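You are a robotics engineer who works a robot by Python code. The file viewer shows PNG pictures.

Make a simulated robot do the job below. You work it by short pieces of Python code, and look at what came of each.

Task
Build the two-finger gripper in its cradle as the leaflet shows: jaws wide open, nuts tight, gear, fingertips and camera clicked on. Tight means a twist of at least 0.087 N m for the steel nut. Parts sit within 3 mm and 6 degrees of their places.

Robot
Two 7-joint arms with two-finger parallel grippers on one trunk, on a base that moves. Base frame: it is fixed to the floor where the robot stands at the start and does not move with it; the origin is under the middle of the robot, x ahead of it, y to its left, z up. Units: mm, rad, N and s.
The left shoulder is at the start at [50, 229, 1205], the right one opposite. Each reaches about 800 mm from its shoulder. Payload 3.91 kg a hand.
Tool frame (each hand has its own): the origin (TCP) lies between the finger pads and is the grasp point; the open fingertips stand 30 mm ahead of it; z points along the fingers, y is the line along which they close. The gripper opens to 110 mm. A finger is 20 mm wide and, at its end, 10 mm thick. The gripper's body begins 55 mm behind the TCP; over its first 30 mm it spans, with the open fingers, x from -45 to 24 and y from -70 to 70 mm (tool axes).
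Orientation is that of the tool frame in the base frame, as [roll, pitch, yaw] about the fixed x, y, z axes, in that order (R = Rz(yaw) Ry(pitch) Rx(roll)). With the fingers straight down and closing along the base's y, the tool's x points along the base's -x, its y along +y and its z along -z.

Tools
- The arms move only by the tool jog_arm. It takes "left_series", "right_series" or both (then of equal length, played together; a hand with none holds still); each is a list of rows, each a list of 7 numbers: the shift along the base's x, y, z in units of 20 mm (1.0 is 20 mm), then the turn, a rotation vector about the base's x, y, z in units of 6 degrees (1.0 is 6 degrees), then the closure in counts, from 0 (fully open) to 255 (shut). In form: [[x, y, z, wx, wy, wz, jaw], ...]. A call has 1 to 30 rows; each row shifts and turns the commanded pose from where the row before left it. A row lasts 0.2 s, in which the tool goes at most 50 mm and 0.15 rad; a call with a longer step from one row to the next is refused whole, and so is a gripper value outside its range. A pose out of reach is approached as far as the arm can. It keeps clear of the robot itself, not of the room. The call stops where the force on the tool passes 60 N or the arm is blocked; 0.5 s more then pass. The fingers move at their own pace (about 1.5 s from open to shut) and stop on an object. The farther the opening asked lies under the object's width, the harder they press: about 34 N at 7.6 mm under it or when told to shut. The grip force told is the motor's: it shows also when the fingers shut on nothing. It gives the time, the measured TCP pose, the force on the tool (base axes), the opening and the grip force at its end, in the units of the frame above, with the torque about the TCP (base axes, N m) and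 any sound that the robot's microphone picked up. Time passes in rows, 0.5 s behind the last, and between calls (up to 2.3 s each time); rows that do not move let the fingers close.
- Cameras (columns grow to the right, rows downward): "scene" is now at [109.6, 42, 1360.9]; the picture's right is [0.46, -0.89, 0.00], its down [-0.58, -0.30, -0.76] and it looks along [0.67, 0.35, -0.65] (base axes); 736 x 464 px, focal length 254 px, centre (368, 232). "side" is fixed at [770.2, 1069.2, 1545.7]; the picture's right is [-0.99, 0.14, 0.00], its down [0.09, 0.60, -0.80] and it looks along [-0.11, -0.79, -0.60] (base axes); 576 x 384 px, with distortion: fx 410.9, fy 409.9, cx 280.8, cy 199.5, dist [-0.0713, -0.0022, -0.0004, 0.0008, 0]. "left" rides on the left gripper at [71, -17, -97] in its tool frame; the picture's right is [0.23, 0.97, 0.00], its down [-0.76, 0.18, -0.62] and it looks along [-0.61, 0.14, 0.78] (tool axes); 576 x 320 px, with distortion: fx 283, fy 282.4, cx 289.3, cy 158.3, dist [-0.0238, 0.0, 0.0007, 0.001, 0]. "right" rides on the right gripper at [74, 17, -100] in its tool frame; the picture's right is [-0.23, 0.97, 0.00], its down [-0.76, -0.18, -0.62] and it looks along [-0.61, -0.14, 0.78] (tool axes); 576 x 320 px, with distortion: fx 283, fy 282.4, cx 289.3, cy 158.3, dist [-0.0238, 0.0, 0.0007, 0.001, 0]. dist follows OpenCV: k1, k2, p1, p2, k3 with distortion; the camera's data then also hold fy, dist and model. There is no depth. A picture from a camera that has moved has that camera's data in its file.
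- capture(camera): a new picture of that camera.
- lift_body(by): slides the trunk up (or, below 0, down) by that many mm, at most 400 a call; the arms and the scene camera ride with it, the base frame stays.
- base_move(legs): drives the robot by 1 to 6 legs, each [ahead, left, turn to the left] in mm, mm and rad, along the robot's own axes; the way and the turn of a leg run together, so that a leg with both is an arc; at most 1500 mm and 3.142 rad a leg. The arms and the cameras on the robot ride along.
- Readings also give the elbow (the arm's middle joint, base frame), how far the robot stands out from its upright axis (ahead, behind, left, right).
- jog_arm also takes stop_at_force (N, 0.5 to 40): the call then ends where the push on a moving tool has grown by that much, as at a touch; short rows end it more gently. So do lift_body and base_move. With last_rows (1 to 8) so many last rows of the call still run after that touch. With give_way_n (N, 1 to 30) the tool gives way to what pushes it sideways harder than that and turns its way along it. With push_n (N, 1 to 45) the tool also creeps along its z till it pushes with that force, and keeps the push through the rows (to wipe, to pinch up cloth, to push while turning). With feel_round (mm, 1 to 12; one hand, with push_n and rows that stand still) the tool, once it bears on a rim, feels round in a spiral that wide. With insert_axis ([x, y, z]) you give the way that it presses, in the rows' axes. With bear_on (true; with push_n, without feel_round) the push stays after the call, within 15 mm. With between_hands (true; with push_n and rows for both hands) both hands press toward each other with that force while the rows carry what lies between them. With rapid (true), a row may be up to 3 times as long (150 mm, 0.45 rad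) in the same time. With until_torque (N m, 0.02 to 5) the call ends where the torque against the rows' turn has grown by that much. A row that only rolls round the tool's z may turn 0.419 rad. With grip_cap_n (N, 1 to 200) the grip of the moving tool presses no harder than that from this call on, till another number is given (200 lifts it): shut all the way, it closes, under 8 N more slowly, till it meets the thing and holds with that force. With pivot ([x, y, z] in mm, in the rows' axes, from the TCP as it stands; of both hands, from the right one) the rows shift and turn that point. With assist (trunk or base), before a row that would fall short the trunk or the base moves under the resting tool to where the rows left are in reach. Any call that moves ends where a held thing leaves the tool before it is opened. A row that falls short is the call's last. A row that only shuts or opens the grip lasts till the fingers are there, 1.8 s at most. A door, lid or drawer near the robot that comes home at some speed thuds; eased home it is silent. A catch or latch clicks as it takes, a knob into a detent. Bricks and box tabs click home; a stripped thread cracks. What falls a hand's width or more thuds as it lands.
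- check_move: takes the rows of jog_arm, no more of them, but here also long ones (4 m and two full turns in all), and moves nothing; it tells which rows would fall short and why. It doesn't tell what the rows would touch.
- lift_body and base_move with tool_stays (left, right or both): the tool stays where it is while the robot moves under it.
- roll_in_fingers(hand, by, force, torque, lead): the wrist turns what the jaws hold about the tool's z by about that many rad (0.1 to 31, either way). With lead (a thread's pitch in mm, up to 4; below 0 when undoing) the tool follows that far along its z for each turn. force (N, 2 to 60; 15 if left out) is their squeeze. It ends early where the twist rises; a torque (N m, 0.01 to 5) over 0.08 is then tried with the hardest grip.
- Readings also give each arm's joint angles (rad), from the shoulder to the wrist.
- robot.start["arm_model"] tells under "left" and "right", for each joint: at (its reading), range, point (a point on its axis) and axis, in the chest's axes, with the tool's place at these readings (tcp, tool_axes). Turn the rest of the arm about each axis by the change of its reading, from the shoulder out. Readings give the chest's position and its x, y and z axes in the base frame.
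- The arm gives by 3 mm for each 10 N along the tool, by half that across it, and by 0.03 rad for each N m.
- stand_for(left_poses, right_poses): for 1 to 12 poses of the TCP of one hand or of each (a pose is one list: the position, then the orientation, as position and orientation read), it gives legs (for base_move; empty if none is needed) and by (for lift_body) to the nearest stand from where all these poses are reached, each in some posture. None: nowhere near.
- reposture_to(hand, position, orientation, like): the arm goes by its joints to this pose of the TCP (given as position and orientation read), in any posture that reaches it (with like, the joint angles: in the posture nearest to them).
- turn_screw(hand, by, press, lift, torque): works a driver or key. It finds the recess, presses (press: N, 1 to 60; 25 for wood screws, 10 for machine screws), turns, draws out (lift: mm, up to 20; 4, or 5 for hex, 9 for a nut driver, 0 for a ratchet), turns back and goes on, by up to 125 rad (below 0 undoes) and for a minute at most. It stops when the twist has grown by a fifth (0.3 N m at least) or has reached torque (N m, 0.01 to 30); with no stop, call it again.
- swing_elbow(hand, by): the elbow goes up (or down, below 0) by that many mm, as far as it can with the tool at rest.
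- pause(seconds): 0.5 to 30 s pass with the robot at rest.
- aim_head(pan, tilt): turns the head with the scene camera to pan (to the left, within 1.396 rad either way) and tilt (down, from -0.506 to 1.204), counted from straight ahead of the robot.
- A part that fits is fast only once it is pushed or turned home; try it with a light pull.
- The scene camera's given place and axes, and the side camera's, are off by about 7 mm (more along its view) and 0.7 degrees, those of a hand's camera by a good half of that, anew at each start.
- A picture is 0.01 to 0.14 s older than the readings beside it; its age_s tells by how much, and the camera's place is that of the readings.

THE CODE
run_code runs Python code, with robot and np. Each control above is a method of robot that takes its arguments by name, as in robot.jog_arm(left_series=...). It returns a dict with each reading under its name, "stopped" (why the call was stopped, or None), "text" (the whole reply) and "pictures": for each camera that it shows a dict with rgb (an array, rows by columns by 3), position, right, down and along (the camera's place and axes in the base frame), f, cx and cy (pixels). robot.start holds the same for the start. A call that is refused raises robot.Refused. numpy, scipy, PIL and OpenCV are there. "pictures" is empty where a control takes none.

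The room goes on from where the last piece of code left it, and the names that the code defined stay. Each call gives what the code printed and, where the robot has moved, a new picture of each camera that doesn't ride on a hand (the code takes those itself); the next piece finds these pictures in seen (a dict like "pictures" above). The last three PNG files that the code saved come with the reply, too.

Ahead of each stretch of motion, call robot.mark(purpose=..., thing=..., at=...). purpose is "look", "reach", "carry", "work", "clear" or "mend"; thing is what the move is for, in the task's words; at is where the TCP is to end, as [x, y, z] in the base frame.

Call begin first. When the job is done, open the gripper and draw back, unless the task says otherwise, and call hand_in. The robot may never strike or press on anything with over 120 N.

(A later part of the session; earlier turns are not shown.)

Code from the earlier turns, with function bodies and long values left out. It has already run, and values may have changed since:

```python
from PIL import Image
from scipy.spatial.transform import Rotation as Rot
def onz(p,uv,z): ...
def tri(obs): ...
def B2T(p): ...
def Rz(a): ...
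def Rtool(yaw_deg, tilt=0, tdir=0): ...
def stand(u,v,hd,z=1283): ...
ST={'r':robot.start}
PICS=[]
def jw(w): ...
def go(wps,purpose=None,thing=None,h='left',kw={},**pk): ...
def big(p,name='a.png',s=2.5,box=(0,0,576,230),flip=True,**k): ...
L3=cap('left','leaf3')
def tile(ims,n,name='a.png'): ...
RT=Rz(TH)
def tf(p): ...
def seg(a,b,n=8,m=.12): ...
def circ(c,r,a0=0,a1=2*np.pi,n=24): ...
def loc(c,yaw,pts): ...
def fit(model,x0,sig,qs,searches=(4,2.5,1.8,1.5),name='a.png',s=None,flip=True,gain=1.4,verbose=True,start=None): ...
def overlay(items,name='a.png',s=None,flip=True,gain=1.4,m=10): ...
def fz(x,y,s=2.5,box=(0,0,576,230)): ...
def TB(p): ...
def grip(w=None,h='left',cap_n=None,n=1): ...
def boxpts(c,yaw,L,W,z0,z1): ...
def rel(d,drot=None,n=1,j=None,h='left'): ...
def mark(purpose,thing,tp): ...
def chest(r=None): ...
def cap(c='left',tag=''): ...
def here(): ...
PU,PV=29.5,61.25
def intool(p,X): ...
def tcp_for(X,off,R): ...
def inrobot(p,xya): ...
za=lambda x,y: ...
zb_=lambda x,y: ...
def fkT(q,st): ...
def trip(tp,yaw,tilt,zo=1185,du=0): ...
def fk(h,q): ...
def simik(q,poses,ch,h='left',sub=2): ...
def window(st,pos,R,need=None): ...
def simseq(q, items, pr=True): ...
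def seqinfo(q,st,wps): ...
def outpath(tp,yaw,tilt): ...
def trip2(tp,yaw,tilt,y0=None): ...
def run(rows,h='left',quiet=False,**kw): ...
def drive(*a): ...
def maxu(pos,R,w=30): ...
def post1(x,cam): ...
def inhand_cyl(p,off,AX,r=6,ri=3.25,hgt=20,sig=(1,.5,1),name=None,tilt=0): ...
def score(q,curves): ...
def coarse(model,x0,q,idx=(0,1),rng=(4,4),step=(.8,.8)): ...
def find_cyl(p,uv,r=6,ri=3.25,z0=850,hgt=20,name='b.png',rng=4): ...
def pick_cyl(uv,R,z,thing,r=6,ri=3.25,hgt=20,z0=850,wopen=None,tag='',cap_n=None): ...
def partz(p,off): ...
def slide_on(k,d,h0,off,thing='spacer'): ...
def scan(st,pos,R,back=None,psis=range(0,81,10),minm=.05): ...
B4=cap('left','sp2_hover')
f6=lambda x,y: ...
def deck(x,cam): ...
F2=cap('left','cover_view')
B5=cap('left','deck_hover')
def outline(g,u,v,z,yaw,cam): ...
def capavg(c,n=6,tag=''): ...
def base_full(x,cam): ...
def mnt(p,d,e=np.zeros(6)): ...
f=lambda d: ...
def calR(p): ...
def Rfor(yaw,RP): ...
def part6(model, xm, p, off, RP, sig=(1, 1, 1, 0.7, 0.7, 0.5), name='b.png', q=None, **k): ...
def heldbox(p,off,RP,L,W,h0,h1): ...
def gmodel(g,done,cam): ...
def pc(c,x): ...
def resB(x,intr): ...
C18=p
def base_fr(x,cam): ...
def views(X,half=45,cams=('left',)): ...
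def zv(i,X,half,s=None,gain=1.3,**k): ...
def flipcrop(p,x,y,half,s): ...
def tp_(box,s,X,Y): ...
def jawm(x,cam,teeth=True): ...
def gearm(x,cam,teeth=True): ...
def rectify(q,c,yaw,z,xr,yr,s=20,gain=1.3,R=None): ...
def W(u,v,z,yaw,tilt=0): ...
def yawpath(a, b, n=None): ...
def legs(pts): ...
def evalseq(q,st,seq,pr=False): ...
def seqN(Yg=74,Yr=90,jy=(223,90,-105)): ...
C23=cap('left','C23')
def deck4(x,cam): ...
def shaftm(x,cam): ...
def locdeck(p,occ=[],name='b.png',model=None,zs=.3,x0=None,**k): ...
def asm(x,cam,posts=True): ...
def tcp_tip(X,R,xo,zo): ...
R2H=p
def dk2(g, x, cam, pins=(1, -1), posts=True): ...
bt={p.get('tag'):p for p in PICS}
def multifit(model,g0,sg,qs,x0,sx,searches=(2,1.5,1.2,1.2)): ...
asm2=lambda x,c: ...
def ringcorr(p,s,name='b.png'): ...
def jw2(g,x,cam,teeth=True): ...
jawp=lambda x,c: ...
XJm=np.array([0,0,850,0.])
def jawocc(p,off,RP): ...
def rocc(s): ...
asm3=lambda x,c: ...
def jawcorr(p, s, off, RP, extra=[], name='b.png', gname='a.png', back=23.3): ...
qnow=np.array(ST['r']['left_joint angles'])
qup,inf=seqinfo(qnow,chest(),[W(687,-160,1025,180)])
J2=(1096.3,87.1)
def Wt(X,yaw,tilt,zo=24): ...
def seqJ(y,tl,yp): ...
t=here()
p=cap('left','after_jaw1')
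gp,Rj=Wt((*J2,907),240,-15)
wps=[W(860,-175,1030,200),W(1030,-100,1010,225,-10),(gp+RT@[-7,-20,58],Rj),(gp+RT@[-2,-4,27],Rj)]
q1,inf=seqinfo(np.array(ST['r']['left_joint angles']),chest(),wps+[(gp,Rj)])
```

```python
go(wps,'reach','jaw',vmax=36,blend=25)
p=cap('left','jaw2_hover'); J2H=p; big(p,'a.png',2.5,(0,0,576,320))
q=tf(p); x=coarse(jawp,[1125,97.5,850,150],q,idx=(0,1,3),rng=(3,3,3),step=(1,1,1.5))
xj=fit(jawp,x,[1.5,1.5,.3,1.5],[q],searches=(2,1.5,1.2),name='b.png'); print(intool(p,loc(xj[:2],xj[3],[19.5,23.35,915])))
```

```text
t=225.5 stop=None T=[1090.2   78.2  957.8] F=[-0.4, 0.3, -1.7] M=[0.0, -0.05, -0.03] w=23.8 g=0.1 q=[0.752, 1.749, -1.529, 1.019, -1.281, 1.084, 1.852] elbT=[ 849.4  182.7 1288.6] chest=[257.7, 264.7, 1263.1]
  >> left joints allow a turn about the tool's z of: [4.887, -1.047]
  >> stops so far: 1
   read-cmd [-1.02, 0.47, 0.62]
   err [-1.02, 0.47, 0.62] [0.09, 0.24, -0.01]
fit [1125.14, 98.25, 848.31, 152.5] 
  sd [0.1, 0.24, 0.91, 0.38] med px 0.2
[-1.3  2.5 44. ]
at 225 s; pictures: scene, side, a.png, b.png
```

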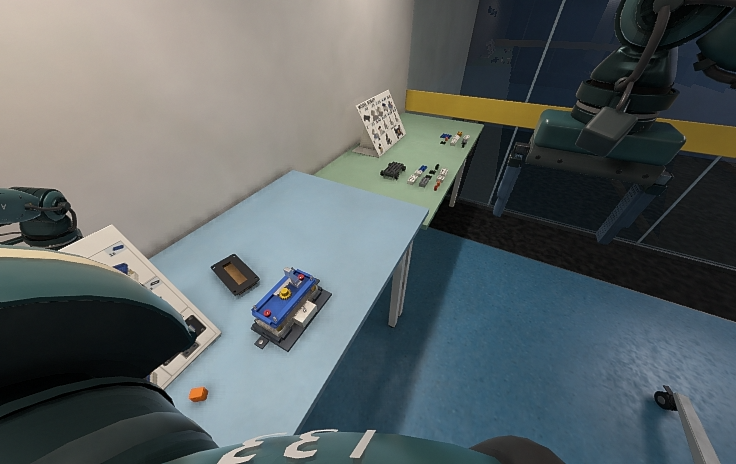

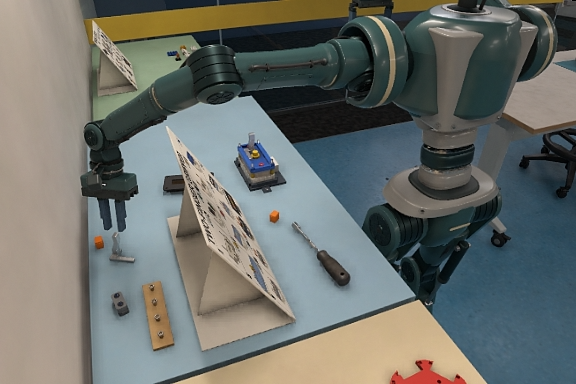

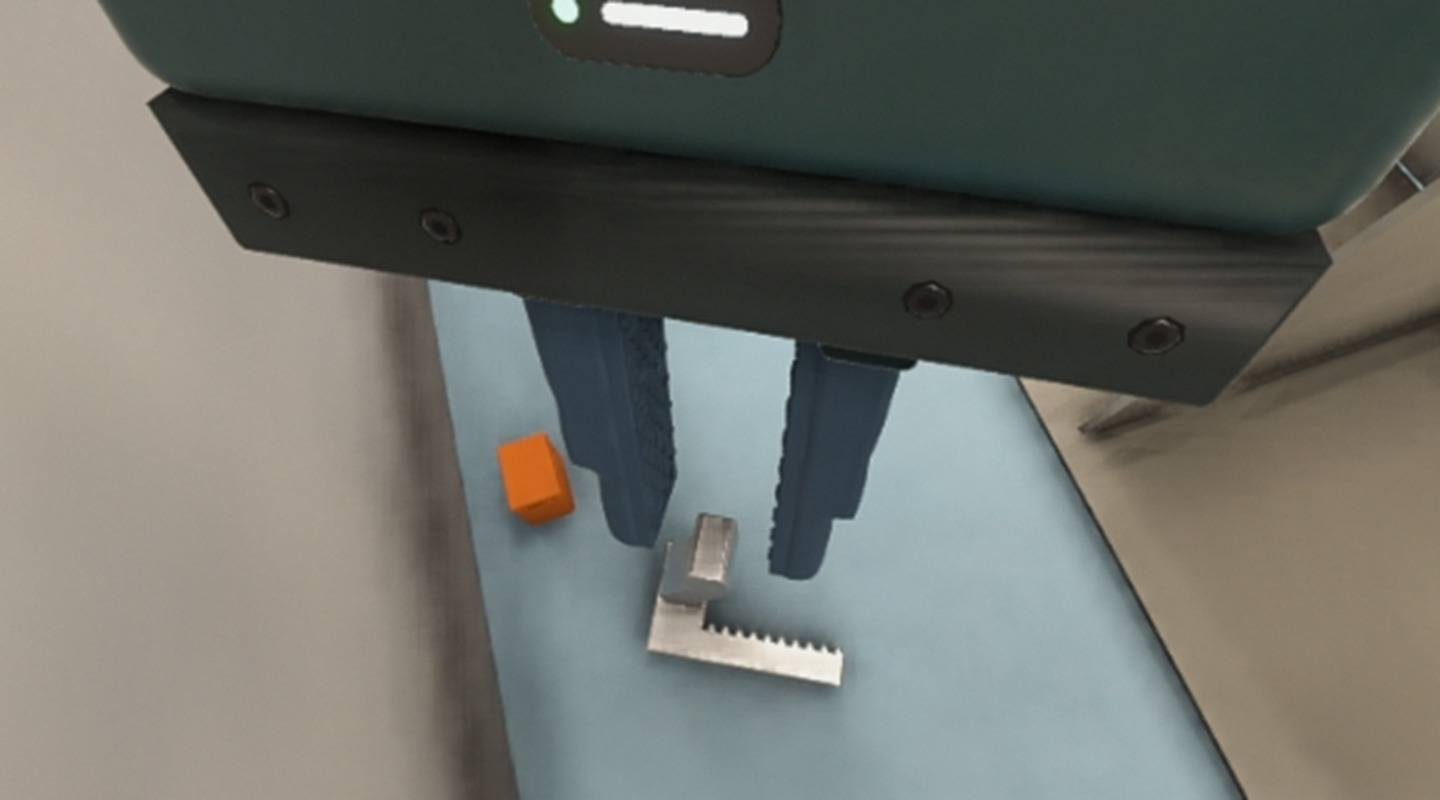

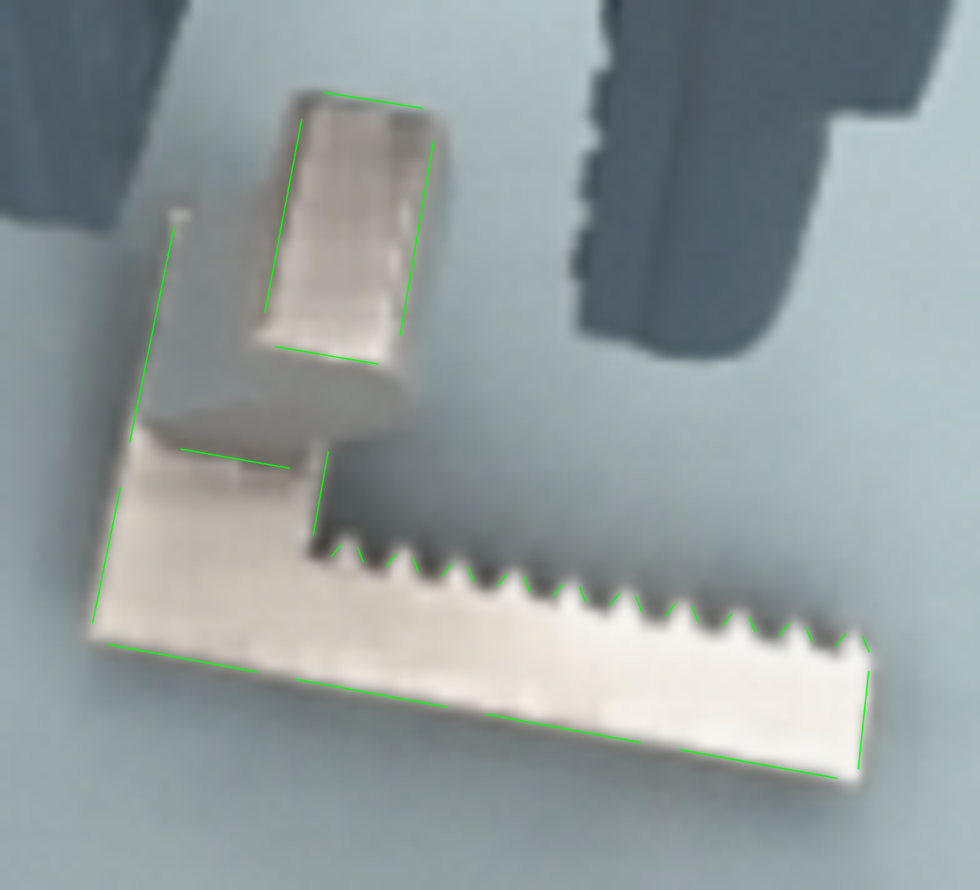

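```python
c=loc(xj[:2],xj[3],[19.5,23.35,0]); gp,Rj=Wt((c[0],c[1],908.5),xj[3]+90,-15,22.8); print(maxu(gp,Rj))
go([(gp+RT@[-1,-2,13],Rj,jw(20)),(gp,Rj,jw(18))],'reach','jaw',vmax=12,blend=5,kw=dict(stop_at_force=6))
p=cap('left','jaw2_pre'); x=fit(jawp,[*xj[:2],850,xj[3]],[1.5,1.5,.3,.6],[tf(p)],searches=(2.5,1.5,1.2),name=None); o=intool(p,loc(x[:2],x[3],[19.5,23.35,908.5])); print('finger in tool',o)
if abs(o[1])>1.0: run(rel(RT.T@Rj[:,1]*o[1],j=jw(15)),quiet=True)
grip()
p=cap('left','jaw2_held'); x=fit(jawp,[*x[:2],850,x[3]],[1.5,1.5,.3,1],[tf(p)],searches=(2.5,1.5,1.2),name='b.png')
off=intool(p,x[:3]); RP=p['tool'][1].T@RT@Rz(np.radians(x[3])); print(off)
Rp=Rfor(-90,RP); print(np.degrees(Rot.from_matrix(Rp@Rtool(0,-15,0).T).as_rotvec()))
tgt=tcp_for((686.4-23.35,-132+45.7,924),off,Rp)
wps=[(gp+RT@[-6,-12,55],Rj),W(1045,-100,1030,190,-15),W(950,-140,1040,120,-15),W(850,-140,1045,50,-15),(tgt+RT@[30,0,45],Rp),(tgt+[0,0,22],Rp),(tgt,Rp)]
print(seqinfo(np.array(ST['r']['left_joint angles']),chest(),wps)[1], B2T(tgt))
```

```text
1162.3
t=227.1 stop=None T=[1094.6   80.1  930.2] F=[-0.7, 0.2, -0.6] M=[0.0, -0.03, -0.05] w=18.9 g=0.0 q=[0.726, 1.676, -1.588, 0.927, -1.204, 1.03, 1.841] elbT=[ 850.5  167.1 1272.4] chest=[257.7, 264.7, 1263.1]
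  >> left joints allow a turn about the tool's z of: [4.712, -1.047]
  >> stops so far: 1
   read-cmd [-0.99, -0.01, 0.3]
   err [0.29, -1.17, -0.32] [-0.05, -0.02, -0.29]
fit [1125.46, 97.97, 849.1, 152.17] 
  sd [0.11, 0.24, 0.73, 0.36] med px 0.27
finger in tool [ 0.2 -0.3 22.9]
t=227.7 stop=None T=[1094.6   80.1  930.2] F=[-0.1, 0.0, -0.1] M=[-0.02, 0.02, 0.01] w=8.5 g=34.2 q=[0.724, 1.676, -1.588, 0.925, -1.203, 1.028, 1.841] elbT=[ 850.5  167.1 1272.4] chest=[257.6, 264.7, 1263.1]
  >> left joints allow a turn about the tool's z of: [4.712, -1.047]
  >> stops so far: 1
   read-cmd [-0.91, 0.7, 0.63]
fit [1125.79, 98.0, 849.93, 152.19] 
  sd [0.11, 0.24, 0.32, 0.41] med px 0.2
[ 7.8 19.5 85.5]
[ 0. -0. -0.]
m(0.4, 4) e0 psi79 fore69 up130 oth37 dq0.12 [0.9, 1.7, -1.2] [ 692.7 -105.8 1004.6]
at 228 s; pictures: scene, side, b.png
```

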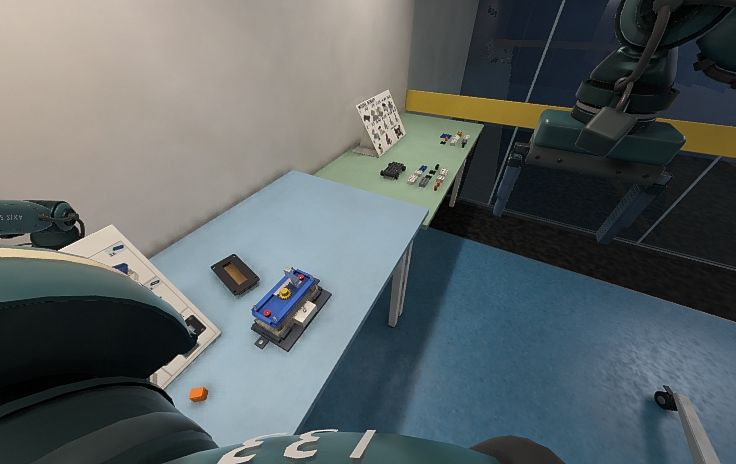

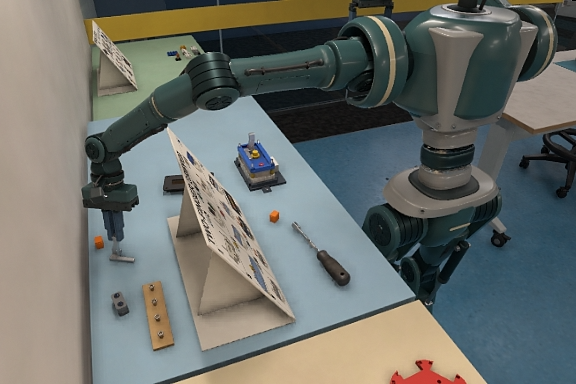

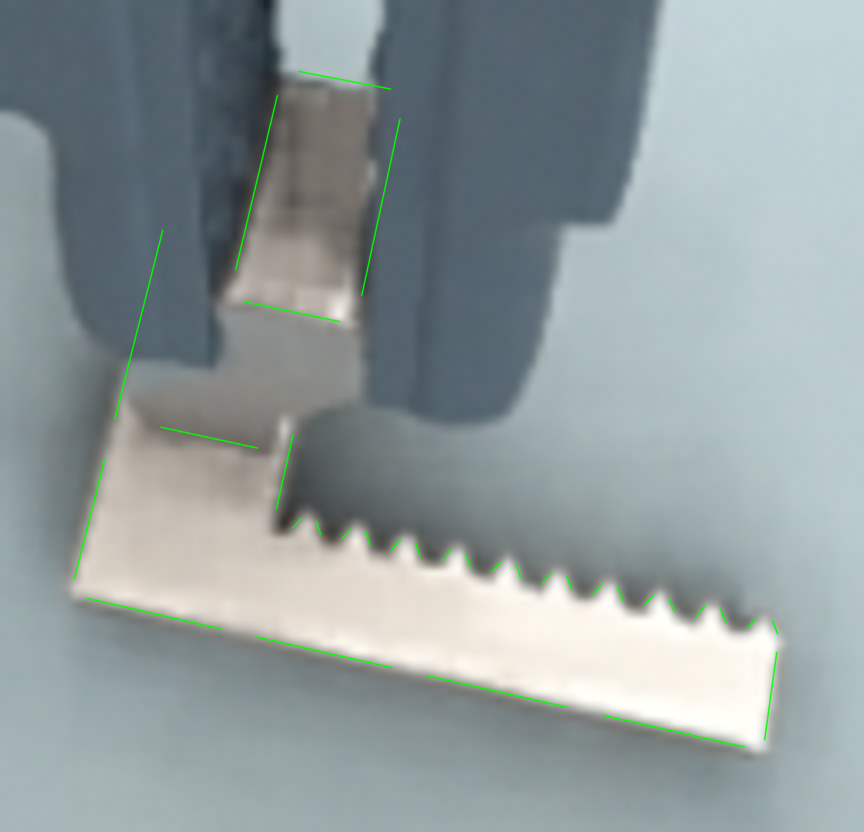

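```python
wps=[(gp+RT@[-6,-12,55],Rj),W(1045,-100,1030,190,-15),W(950,-135,1042,120,-15),W(850,-125,1050,50,-15),(tgt+RT@[50,12,48],Rp),(tgt+RT@[0,4,26],Rp),(tgt,Rp)]
print(seqinfo(np.array(ST['r']['left_joint angles']),chest(),wps)[1])
go(wps,'carry','jaw',vmax=32,blend=18)
p=cap('left','jaw2_over'); big(p,'a.png',2.5,(0,0,576,320))
off,RP=part6(jawp,XJm,p,off,RP,sig=(1,1,.4,.7,.7,.5),name='c.png',searches=(2.5,1.5,1.2))
def jawboxes(O,yaw): 
    f=lambda B:loc(O[:2],yaw,np.array(B)+[0,0,O[2]])
    return [f(boxpts((29.8,5.8),0,59.6,11.7,0,7.7)),f(boxpts((8,17.5),0,16,35,0,7.7)),f(np.vstack([boxpts((8.5,23.4),0,11,16,7,19),boxpts((19.6,23.4),0,10,16,48,49)])),f(boxpts((19.6,23.4),0,10,16,48,65))]
RJ=jawboxes((686.4+23.6,-132-46.2,908),90)
d,dy,h=jawcorr(p,1,off,RP,extra=RJ,gname=None)
```

```text
m(0.4, 4) e0 psi79 fore69 up130 oth36 dq0.12 [0.9, 1.7, -1.2]
t=236.7 stop=None T=[ 692.9 -106.9 1005.1] F=[0.3, 1.4, -1.2] M=[0.02, 0.0, -0.02] w=8.5 g=34.2 q=[0.871, 1.648, -1.176, 2.098, -1.428, 1.178, -1.192] elbT=[ 851.8  157.8 1277.5] chest=[258.2, 262.9, 1265.7]
  >> left joints allow a turn about the tool's z of: [1.745, -4.189]
  >> stops so far: 1
   read-cmd [-0.69, -0.39, 1.12]
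   err [0.21, -1.09, 0.49] [0.22, 0.16, 0.36]
held part moved [-0.07, 0.11, -0.01] [-0.07, -0.09, 0.12] -> at [662.11, -86.36, 925.14] tilt/yaw [0.15, 0.14, -89.5]
deck [ 687.4 -131.4  901.5    0.1] gear rel [-0.4 -0.8] phase 4.69 e 45.86 | jaw rel [-25.3  45. ] h 17.92 corr mid 1.7 -0.03 yaw -0.4 tilt [-0.2  0. ]
at 237 s; pictures: scene, side, a.png, c.png, b.png
```

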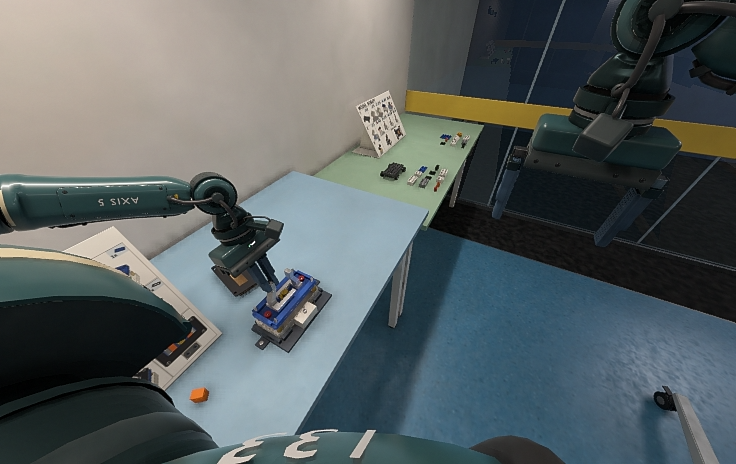

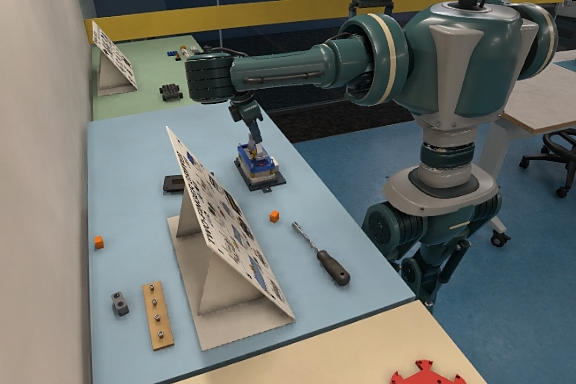

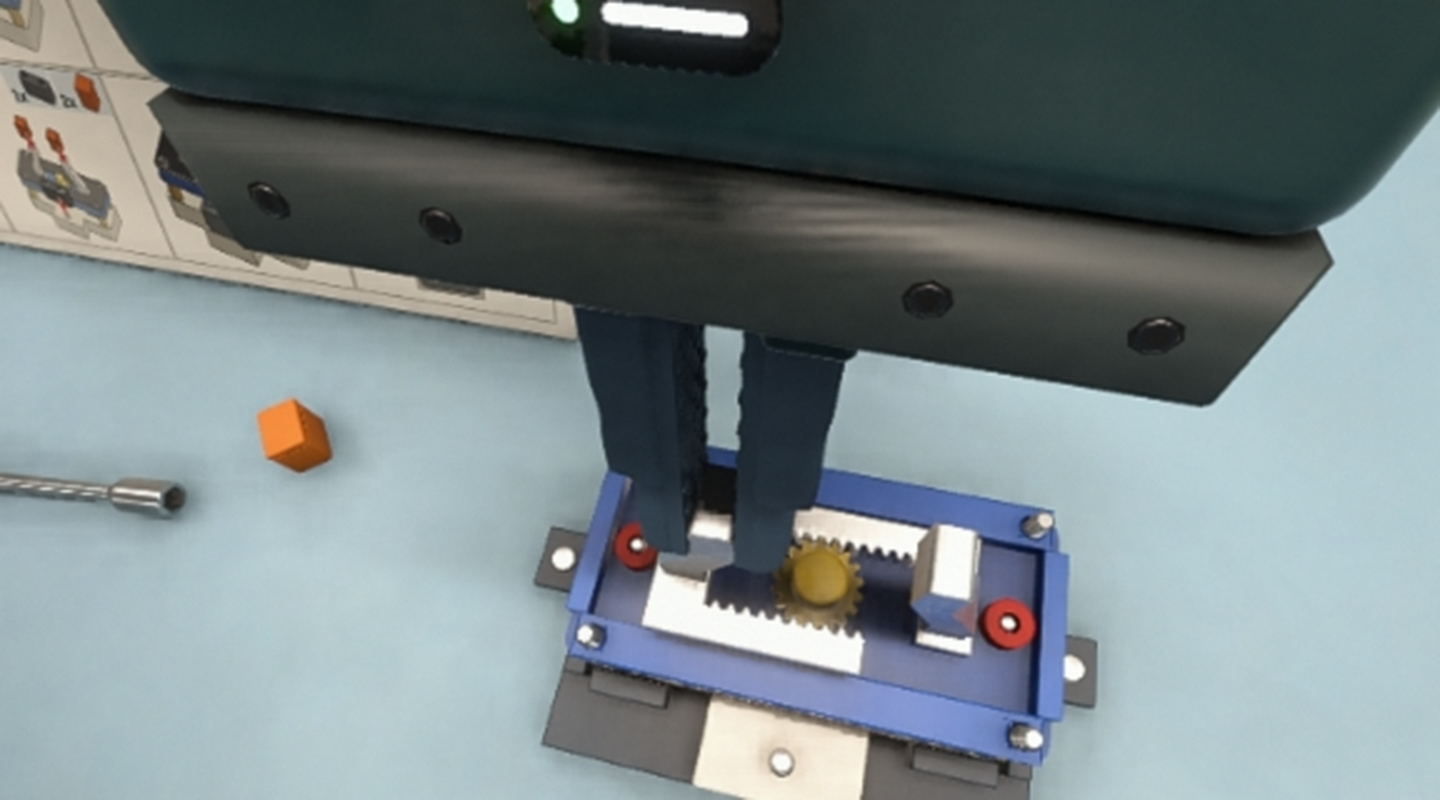

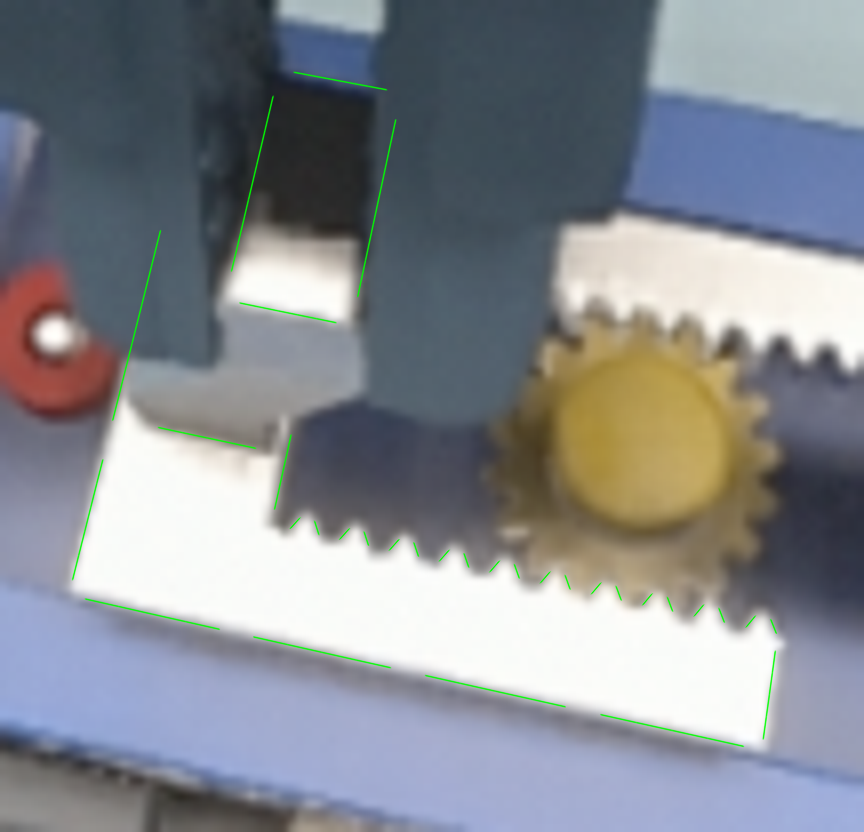

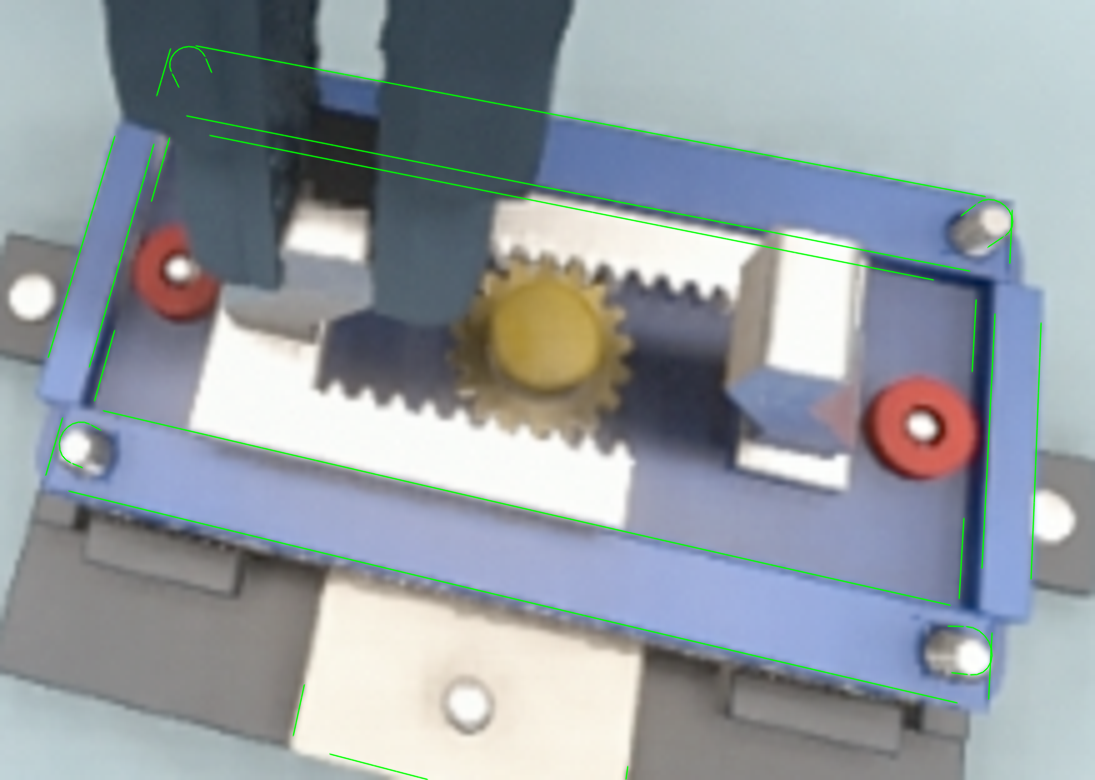

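```python
t=here(); mark('carry','jaw',(t[0]+d[0],t[1]+d[1],t[2]-h+1))
run(rel((d[0]+.2,.5,-(h-12)),drot=(0,0,dy),n=2))
p=cap('left','jaw2_over2'); d,dy,h=jawcorr(p,1,off,RP,extra=RJ,name=None)
```

```text
t=237.4 stop=None T=[ 694.1 -107.4  999.3] F=[-0.4, 0.3, -1.7] M=[-0.01, 0.01, -0.01] w=8.5 g=34.0 q=[0.862, 1.644, -1.185, 2.086, -1.433, 1.166, -1.211] elbT=[ 848.2  157.6 1278.7] chest=[258.2, 262.9, 1265.7]
  >> left joints allow a turn about the tool's z of: [1.745, -4.189]
  >> stops so far: 1
   read-cmd [-1.37, -1.38, 1.24]
deck [ 686.7 -132.4  900.5    0.1] gear rel [-0.2 -0.4] phase 5.43 e 45.7 | jaw rel [-22.3  45. ] h 12.5 corr mid -1.05 0.3 yaw 0.05 tilt [0.1 0.1]
at 237 s; pictures: scene, side, a.png
```

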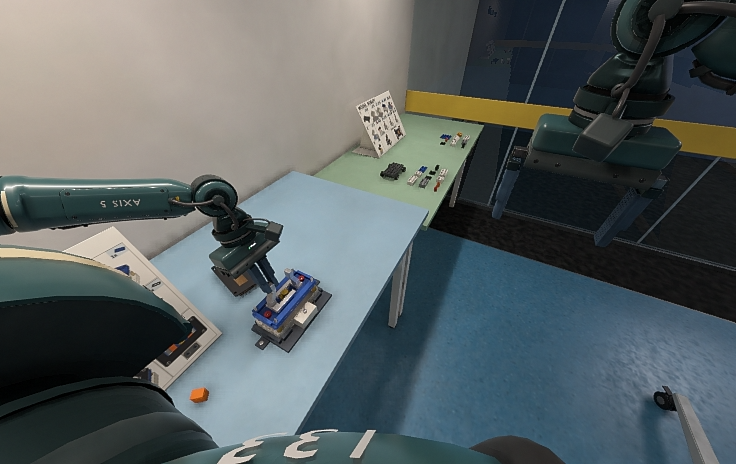

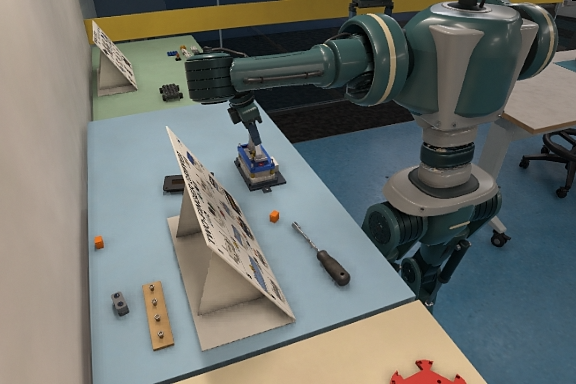

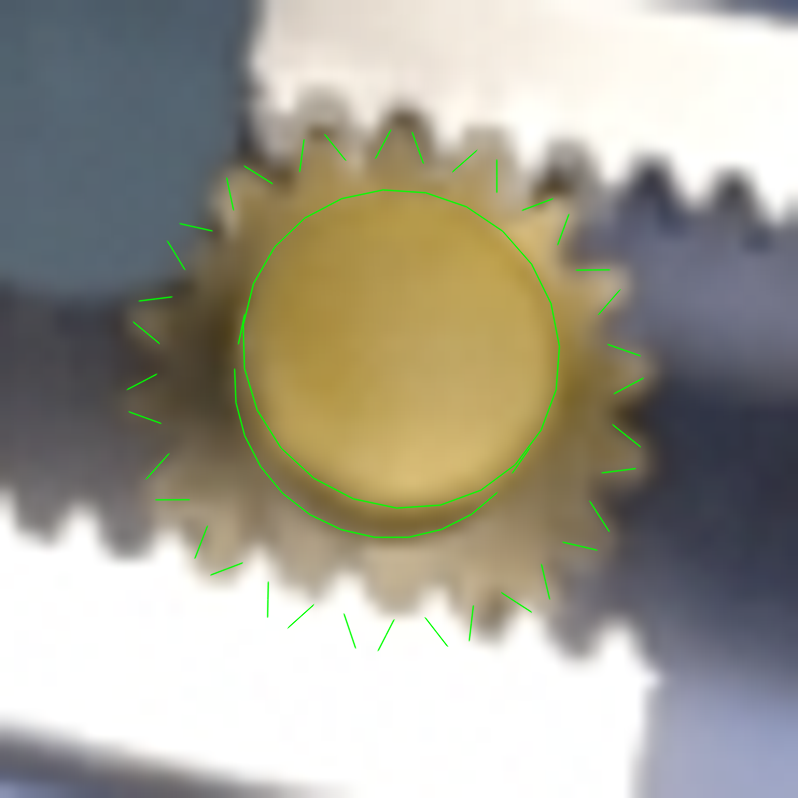

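```python
r=run(rel((-.9,.4,-1.2))+rel((0,0,-(h-.5)),n=9),stop_at_force=5,give_way_n=2)
p=cap('left','jaw2_in'); o1,RP1=part6(jawp,XJm,p,off,RP,sig=(1,1,.4,.7,.7,.5),name=None,searches=(2.5,1.5,1.2)); d,dy,h=jawcorr(p,1,o1,RP1,extra=RJ,name=None,gname=None)
Image.fromarray(zv(tf(p),(682,-128,912),(100,60),7,gain=.9)).save('a.png')
```

```text
t=240.2 stop=stopped in row 10 (left hand): the force on the tool changed by as much as was asked; the commanded pose now lies on the row's line, as far along as the tool got T=[ 694.1 -106.7  988.4] F=[0.3, 0.7, 0.0] M=[0.01, 0.03, 0.01] w=8.5 g=33.7 q=[0.841, 1.635, -1.201, 2.079, -1.45, 1.134, -1.213] elbT=[ 847.3  155.2 1273.8] chest=[258.1, 263.0, 1265.6]
  >> left joints allow a turn about the tool's z of: [1.745, -4.189]
  >> stops so far: 1
  >> stopped in row 10 (left hand): the force on the tool changed by as much as was asked; the commanded pose now lies on the row's line, as far along as the tool got
held part moved [-0.05, -0.02, -0.02] [-0.04, 0.04, -0.01] -> at [664.24, -86.06, 907.7] tilt/yaw [0.02, -0.01, -90.03]
deck [ 687.3 -132.2  901.     0.1] gear rel [-0.5 -0.6] phase 5.37 e 45.71 | jaw rel [-23.   46.1] h 1.04 corr mid -0.3 -1.06 yaw 0.18 tilt [-0.  0.]
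 (153, 21, 353, 141) 7
at 240 s; pictures: scene, side, a.png
```

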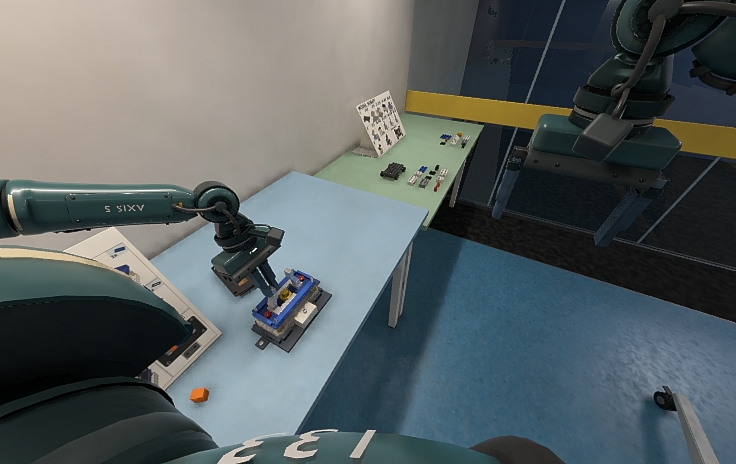

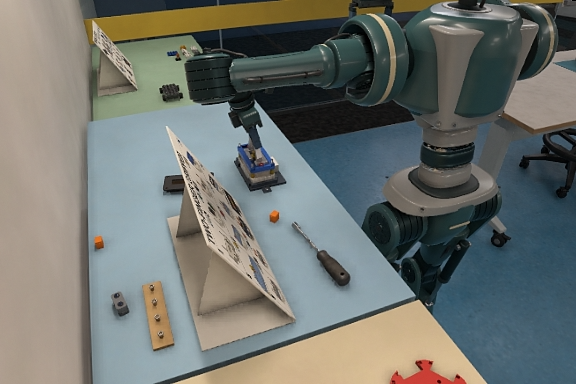

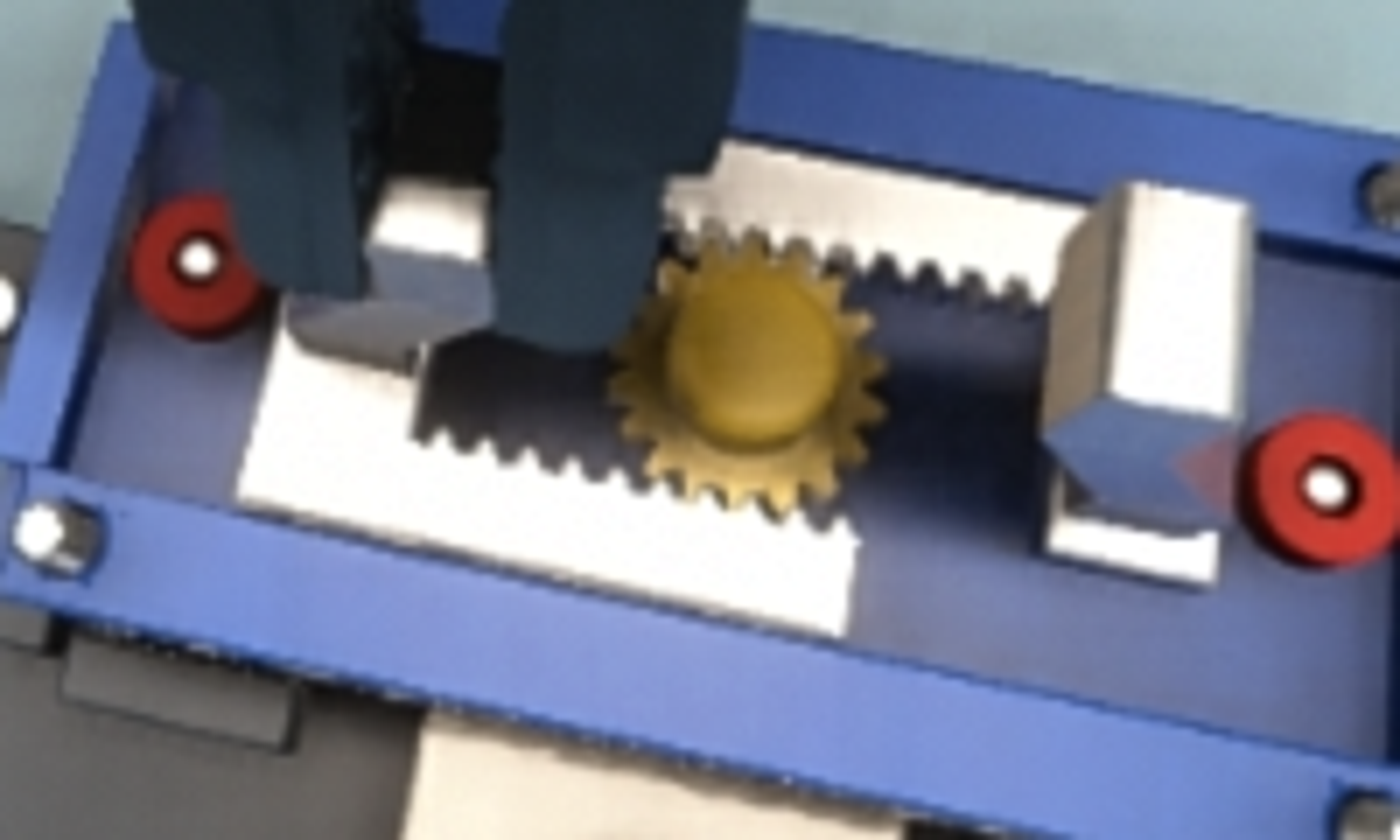

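```python
for v_ in views((897,-137,872)): print(v_)
for v_ in views((840,-120,872)): print('  near end',v_)
hs=capavg('scene',6,'H6'); H6=hs
tile([zv(tf(B4),(897,-137,872),(100,80),3.5 and 3),zv(tf(B5),(897,-137,872),(100,80),3),zv(tf(H6),(897,-137,872),35,10),zv(tf(bt['red2_over']),(860,-125,872),(70,70),5)],2,'a.png')
```

```text
(33, 'sp4_hover', 348, [203.0, 168.0], [606.0, -86.0, 1056.0])
(34, 'sp4_hover2', 345, [203.0, 169.0], [608.0, -86.0, 1054.0])
(35, 'sp4_hover3', 345, [202.0, 169.0], [608.0, -86.0, 1054.0])
(36, 'sp4_down', 342, [203.0, 173.0], [608.0, -88.0, 1048.0])
(52, 'cover_view', 264, [270.0, 97.0], [881.0, -255.0, 1107.0])
(53, 'deck_hover', 276, [550.0, 104.0], [1103.0, -179.0, 1051.0])
(57, 'deck_off', 270, [64.0, 3.0], [751.0, -207.0, 1089.0])
(58, 'C18', 270, [64.0, 3.0], [751.0, -207.0, 1089.0])
(82, 'red2_over', 308, [4.0, 44.0], [703.0, -296.0, 1051.0])
  near end (13, 'green_hover', 644, [560.0, 308.0], [600.0, 447.0, 1061.0])
  near end (33, 'sp4_hover', 300, [219.0, 141.0], [606.0, -86.0, 1056.0])
  near end (34, 'sp4_hover2', 297, [218.0, 142.0], [608.0, -86.0, 1054.0])
  near end (35, 'sp4_hover3', 297, [218.0, 142.0], [608.0, -86.0, 1054.0])
  near end (36, 'sp4_down', 293, [219.0, 145.0], [608.0, -88.0, 1048.0])
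  near end (52, 'cover_view', 274, [331.0, 113.0], [881.0, -255.0, 1107.0])
  near end (57, 'deck_off', 250, [149.0, 45.0], [751.0, -207.0, 1089.0])
  near end (58, 'C18', 250, [149.0, 45.0], [751.0, -207.0, 1089.0])
  near end (60, 'C19', 260, [69.0, 37.0], [701.0, -207.0, 1075.0])
  near end (62, 'C20', 240, [42.0, 50.0], [700.0, -206.0, 1046.0])
  near end (64, 'C21', 239, [40.0, 50.0], [700.0, -206.0, 1046.0])
  near end (65, 'C22', 239, [40.0, 50.0], [701.0, -206.0, 1046.0])
  near end (66, 'C23', 268, [77.0, 34.0], [703.0, -208.0, 1085.0])
  near end (71, 'gear_over', 256, [65.0, 37.0], [703.0, -205.0, 1071.0])
  near end (72, 'gear_over2', 254, [62.0, 44.0], [703.0, -209.0, 1066.0])
  near end (73, 'gear_on', 248, [54.0, 47.0], [702.0, -208.0, 1058.0])
  near end (74, 'gear_done', 276, [82.0, 30.0], [701.0, -207.0, 1094.0])
  near end (80, 'red2_hover', 149, [508.0, 15.0], [929.0, -155.0, 987.0])
  near end (81, 'red2_held', 137, [525.0, 35.0], [929.0, -154.0, 971.0])
  near end (82, 'red2_over', 286, [91.0, 77.0], [703.0, -296.0, 1051.0])
  near end (83, 'red2_over2', 278, [83.0, 87.0], [703.0, -295.0, 1039.0])
  near end (84, 'red2_on', 272, [77.0, 96.0], [703.0, -296.0, 1029.0])
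 (348, -132, 548, 28) 3
 (449, 23, 649, 183) 3
 (196, 236, 266, 306) 10
 (-8, -3, 132, 137) 5
at 240 s; pictures: a.png
```

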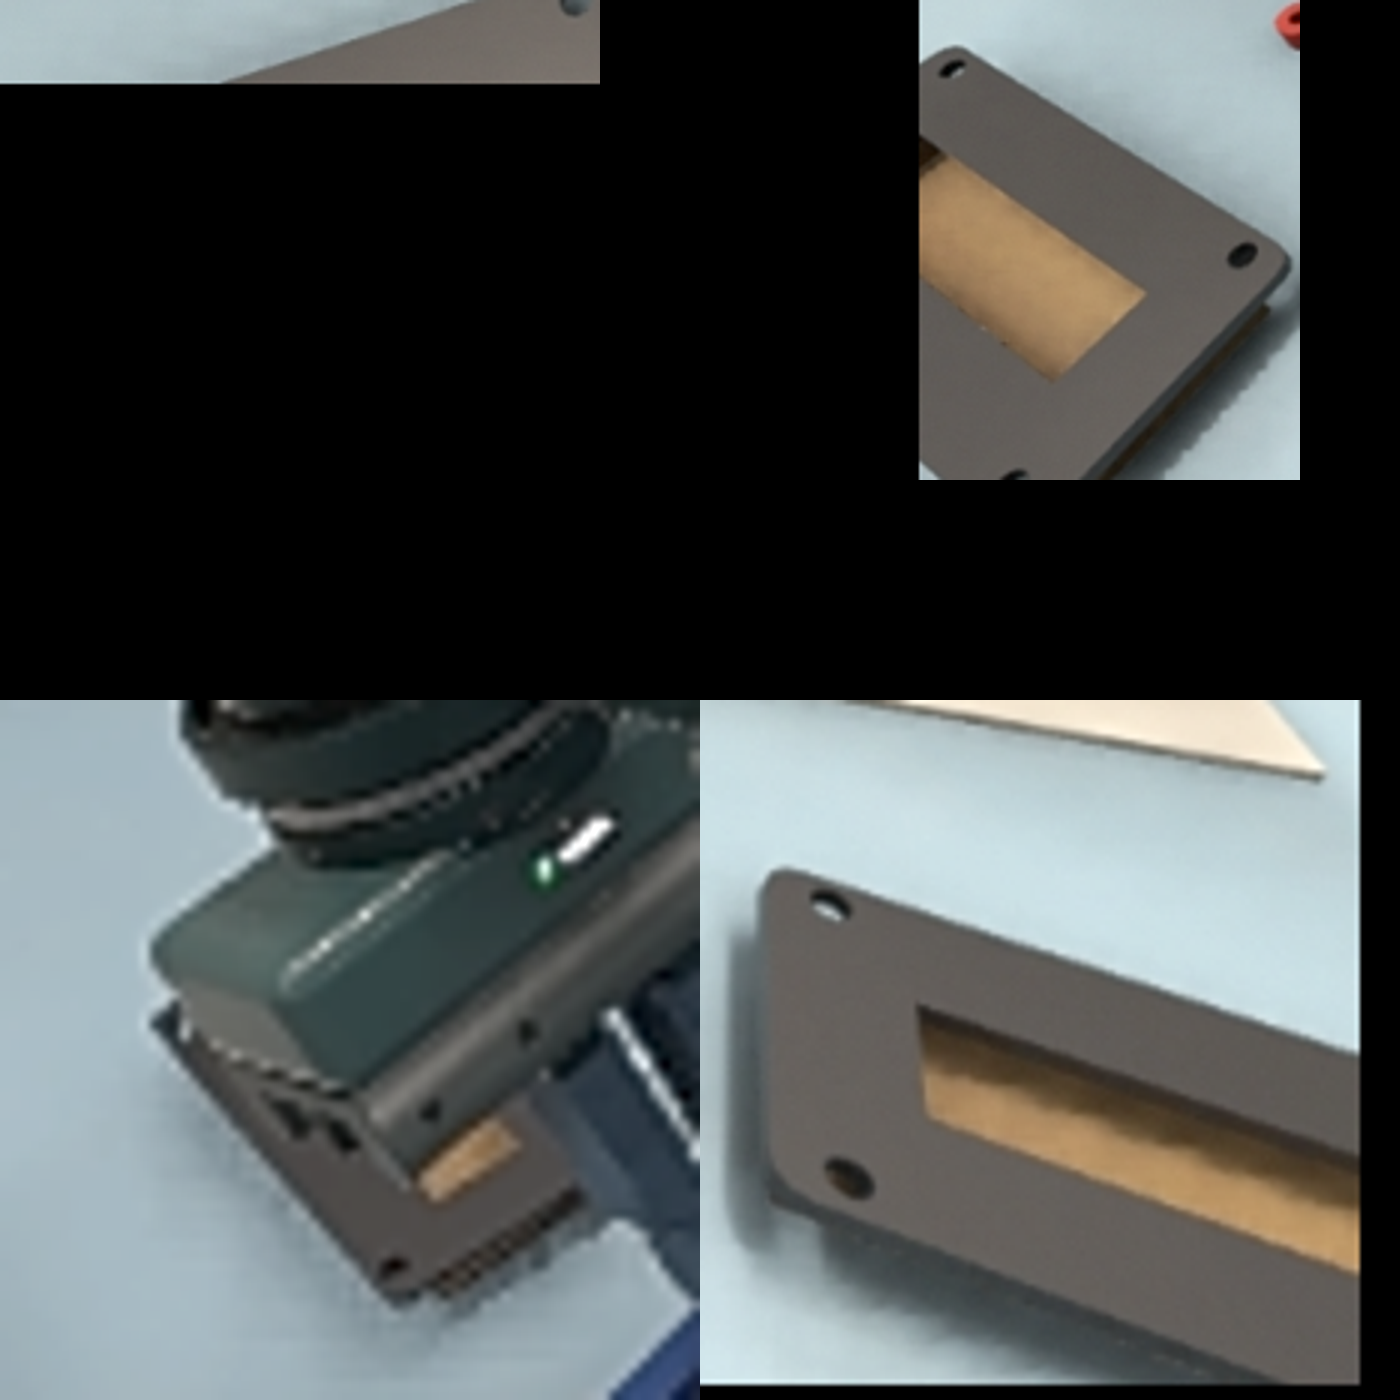

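```python
qa,qb,qc,qd=tf(B5),tf(bt['red2_over']),tf(R2H),tf(C18)
bA=(449,23,649,183); bB=(-8,-3,132,137)
h1=tri([(qa,tp_(bA,3,953-700,68)),(qb,tp_(bB,5,131,205)),(qc,fz(259,651,2.5,(0,0,576,320))),(qd,fz(1040,616,2.5,(0,0,576,320)))]); print('hole near-left',h1)
z=h1[0][2]; h2=onz(qa,tp_(bA,3,1242-700,255),z); h3=onz(qb,tp_(bB,5,150,478),z); print(h2,h3,np.linalg.norm(h2-h1[0]),np.linalg.norm(h3-h1[0]))
def cov2(g,x,cam):
    hl,hw,sl,sw,rh,th=g; u,v,z,yaw=x; L_=lambda p:loc((u,v),yaw,np.array(p,float)+[0,0,z]); out=[]; c=Rz(np.radians(-yaw))@(cam-[u,v,z])
    S=lambda a,b,n=8,m=.08:out.append(seg(L_(a),L_(b),n,m))
    # z = top face; local x across (u when placed), y along
    for i in(-1,1):
        S([i*hw,-hl+6,0 if c[0]*i<hw else -th],[i*hw,hl-6,0 if c[0]*i<hw else -th],18,.02); S([-hw+6,i*hl,0 if c[1]*i<hl else -th],[hw-6,i*hl,0 if c[1]*i<hl else -th],10,.02)
        S([i*sw,-sl,0],[i*sw,sl,0],14,.04); S([-sw,i*sl,0],[sw,i*sl,0],6)
        for j in(-1,1): out.append(circ(L_([i*PU,j*PV,0]),rh,n=14))
    return out
cen=(h2+h3)/2; d=h2-h1[0]; yw=np.degrees(np.arctan2(d[1],d[0]))-90; print(cen,yw)
GC=np.array([72,36,49,12,3.3,3.]); qs=[qa,qb,qc,qd,tf(PICS[35]),tf(C23)]
g,X=multifit(cov2,GC,[1,.5,1,1,.3,1],qs,[*cen,yw],[1.,1.,1.,.5],searches=(4,2.5,1.5,1.2)); print(X.round(1))
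overlay([(qs[i],cov2(g,X[i],qs[i]['position'])) for i in(0,1,2,4)],'a.png')
```

```text
hole near-left (array([835.9, -96.7, 867.6]), [0.8, 0.9, 0.3, 0.9])
[ 954.7 -124.1  867.6] [ 823.6 -154.3  867.6] 121.93928309377308 58.850924484836774
[ 889.2 -139.2  867.6] -102.9602953005624
[72.22, 35.91, 49.22, 11.92, 3.37, 0.24] 
 sd [0.14, 0.08, 0.12, 0.07, 0.05, 0.21]
[[ 889.  -139.1  868.1 -103.1]
 [ 889.7 -139.7  867.8 -103.1]
 [ 889.1 -140.   867.9 -103.1]
 [ 888.5 -139.4  866.8 -103.2]
 [ 889.9 -139.6  867.5 -103.2]
 [ 889.  -139.   867.6 -103.1]]
at 240 s; pictures: a.png
```

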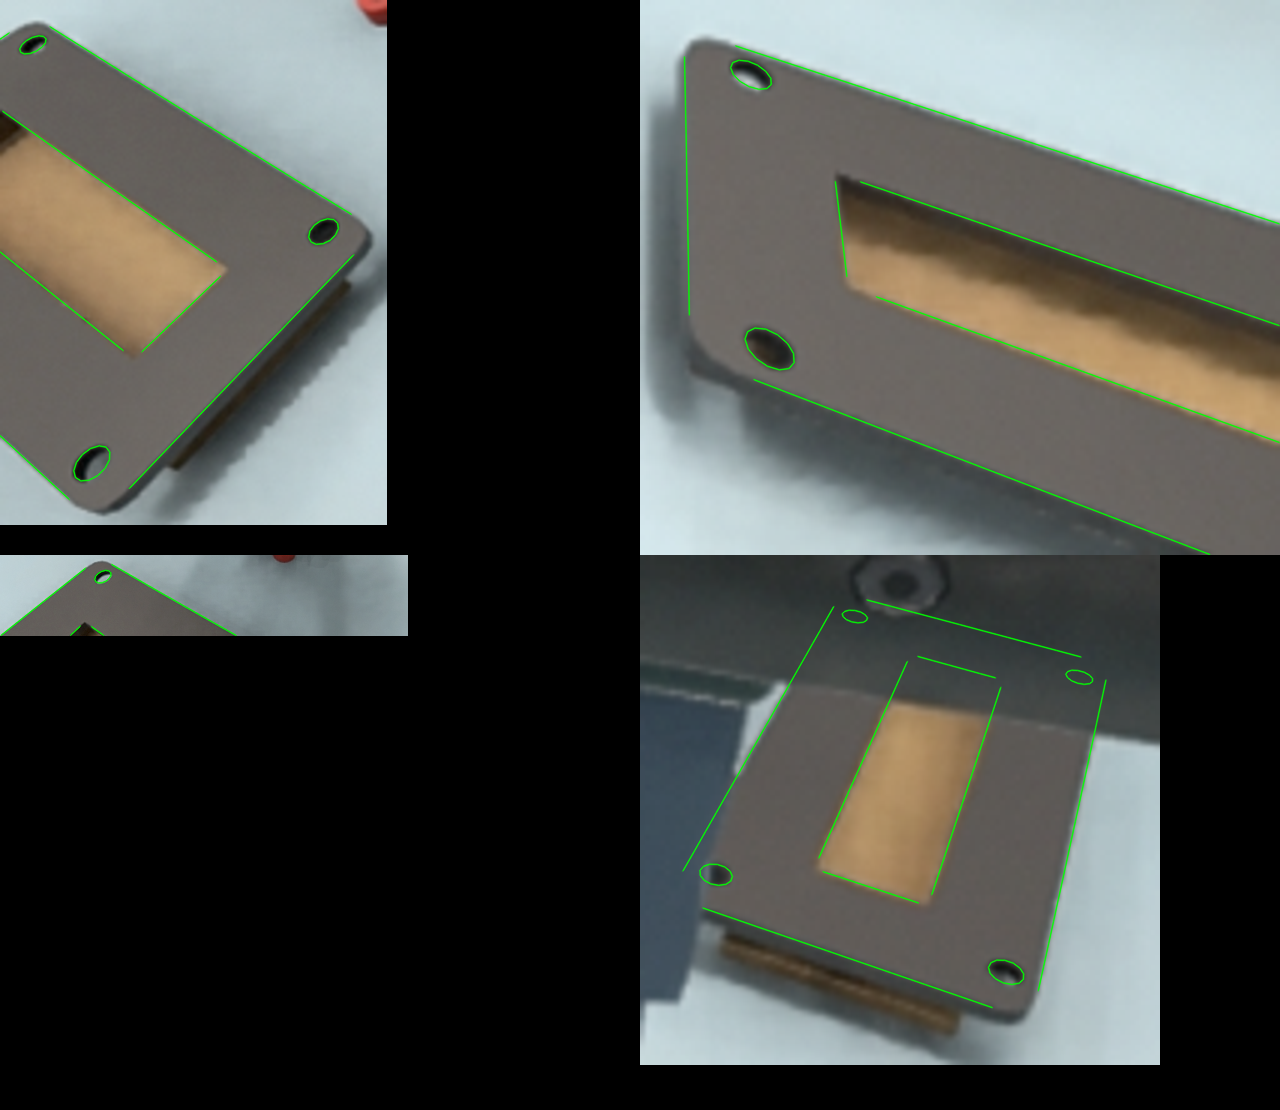

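```python
GC=g.copy(); GC[5]=0; XC0=np.array([889.2,-139.5,867.7,-103.1])
tile([zv(qb,(860,-165,862),(50,35),7,gain=2.2),zv(qa,(958,-150,862),(35,35),10,gain=2.2),zv(tf(F2),(889,-139,865),(88,60),4,gain=2.0),zv(tf(PICS[35]),(820,-125,862),(35,25),10,gain=2.2)],2,'a.png')
tile([flipcrop(L3,905,640,58,6),flipcrop(L3,250,660,50,7)],2,'b.png')
```

```text
(-3, -23, 97, 47) 7
 (448, 24, 518, 94) 10
 (191, 31, 367, 151) 4
 (180, 95, 250, 145) 10
at 240 s; pictures: a.png, b.png
```

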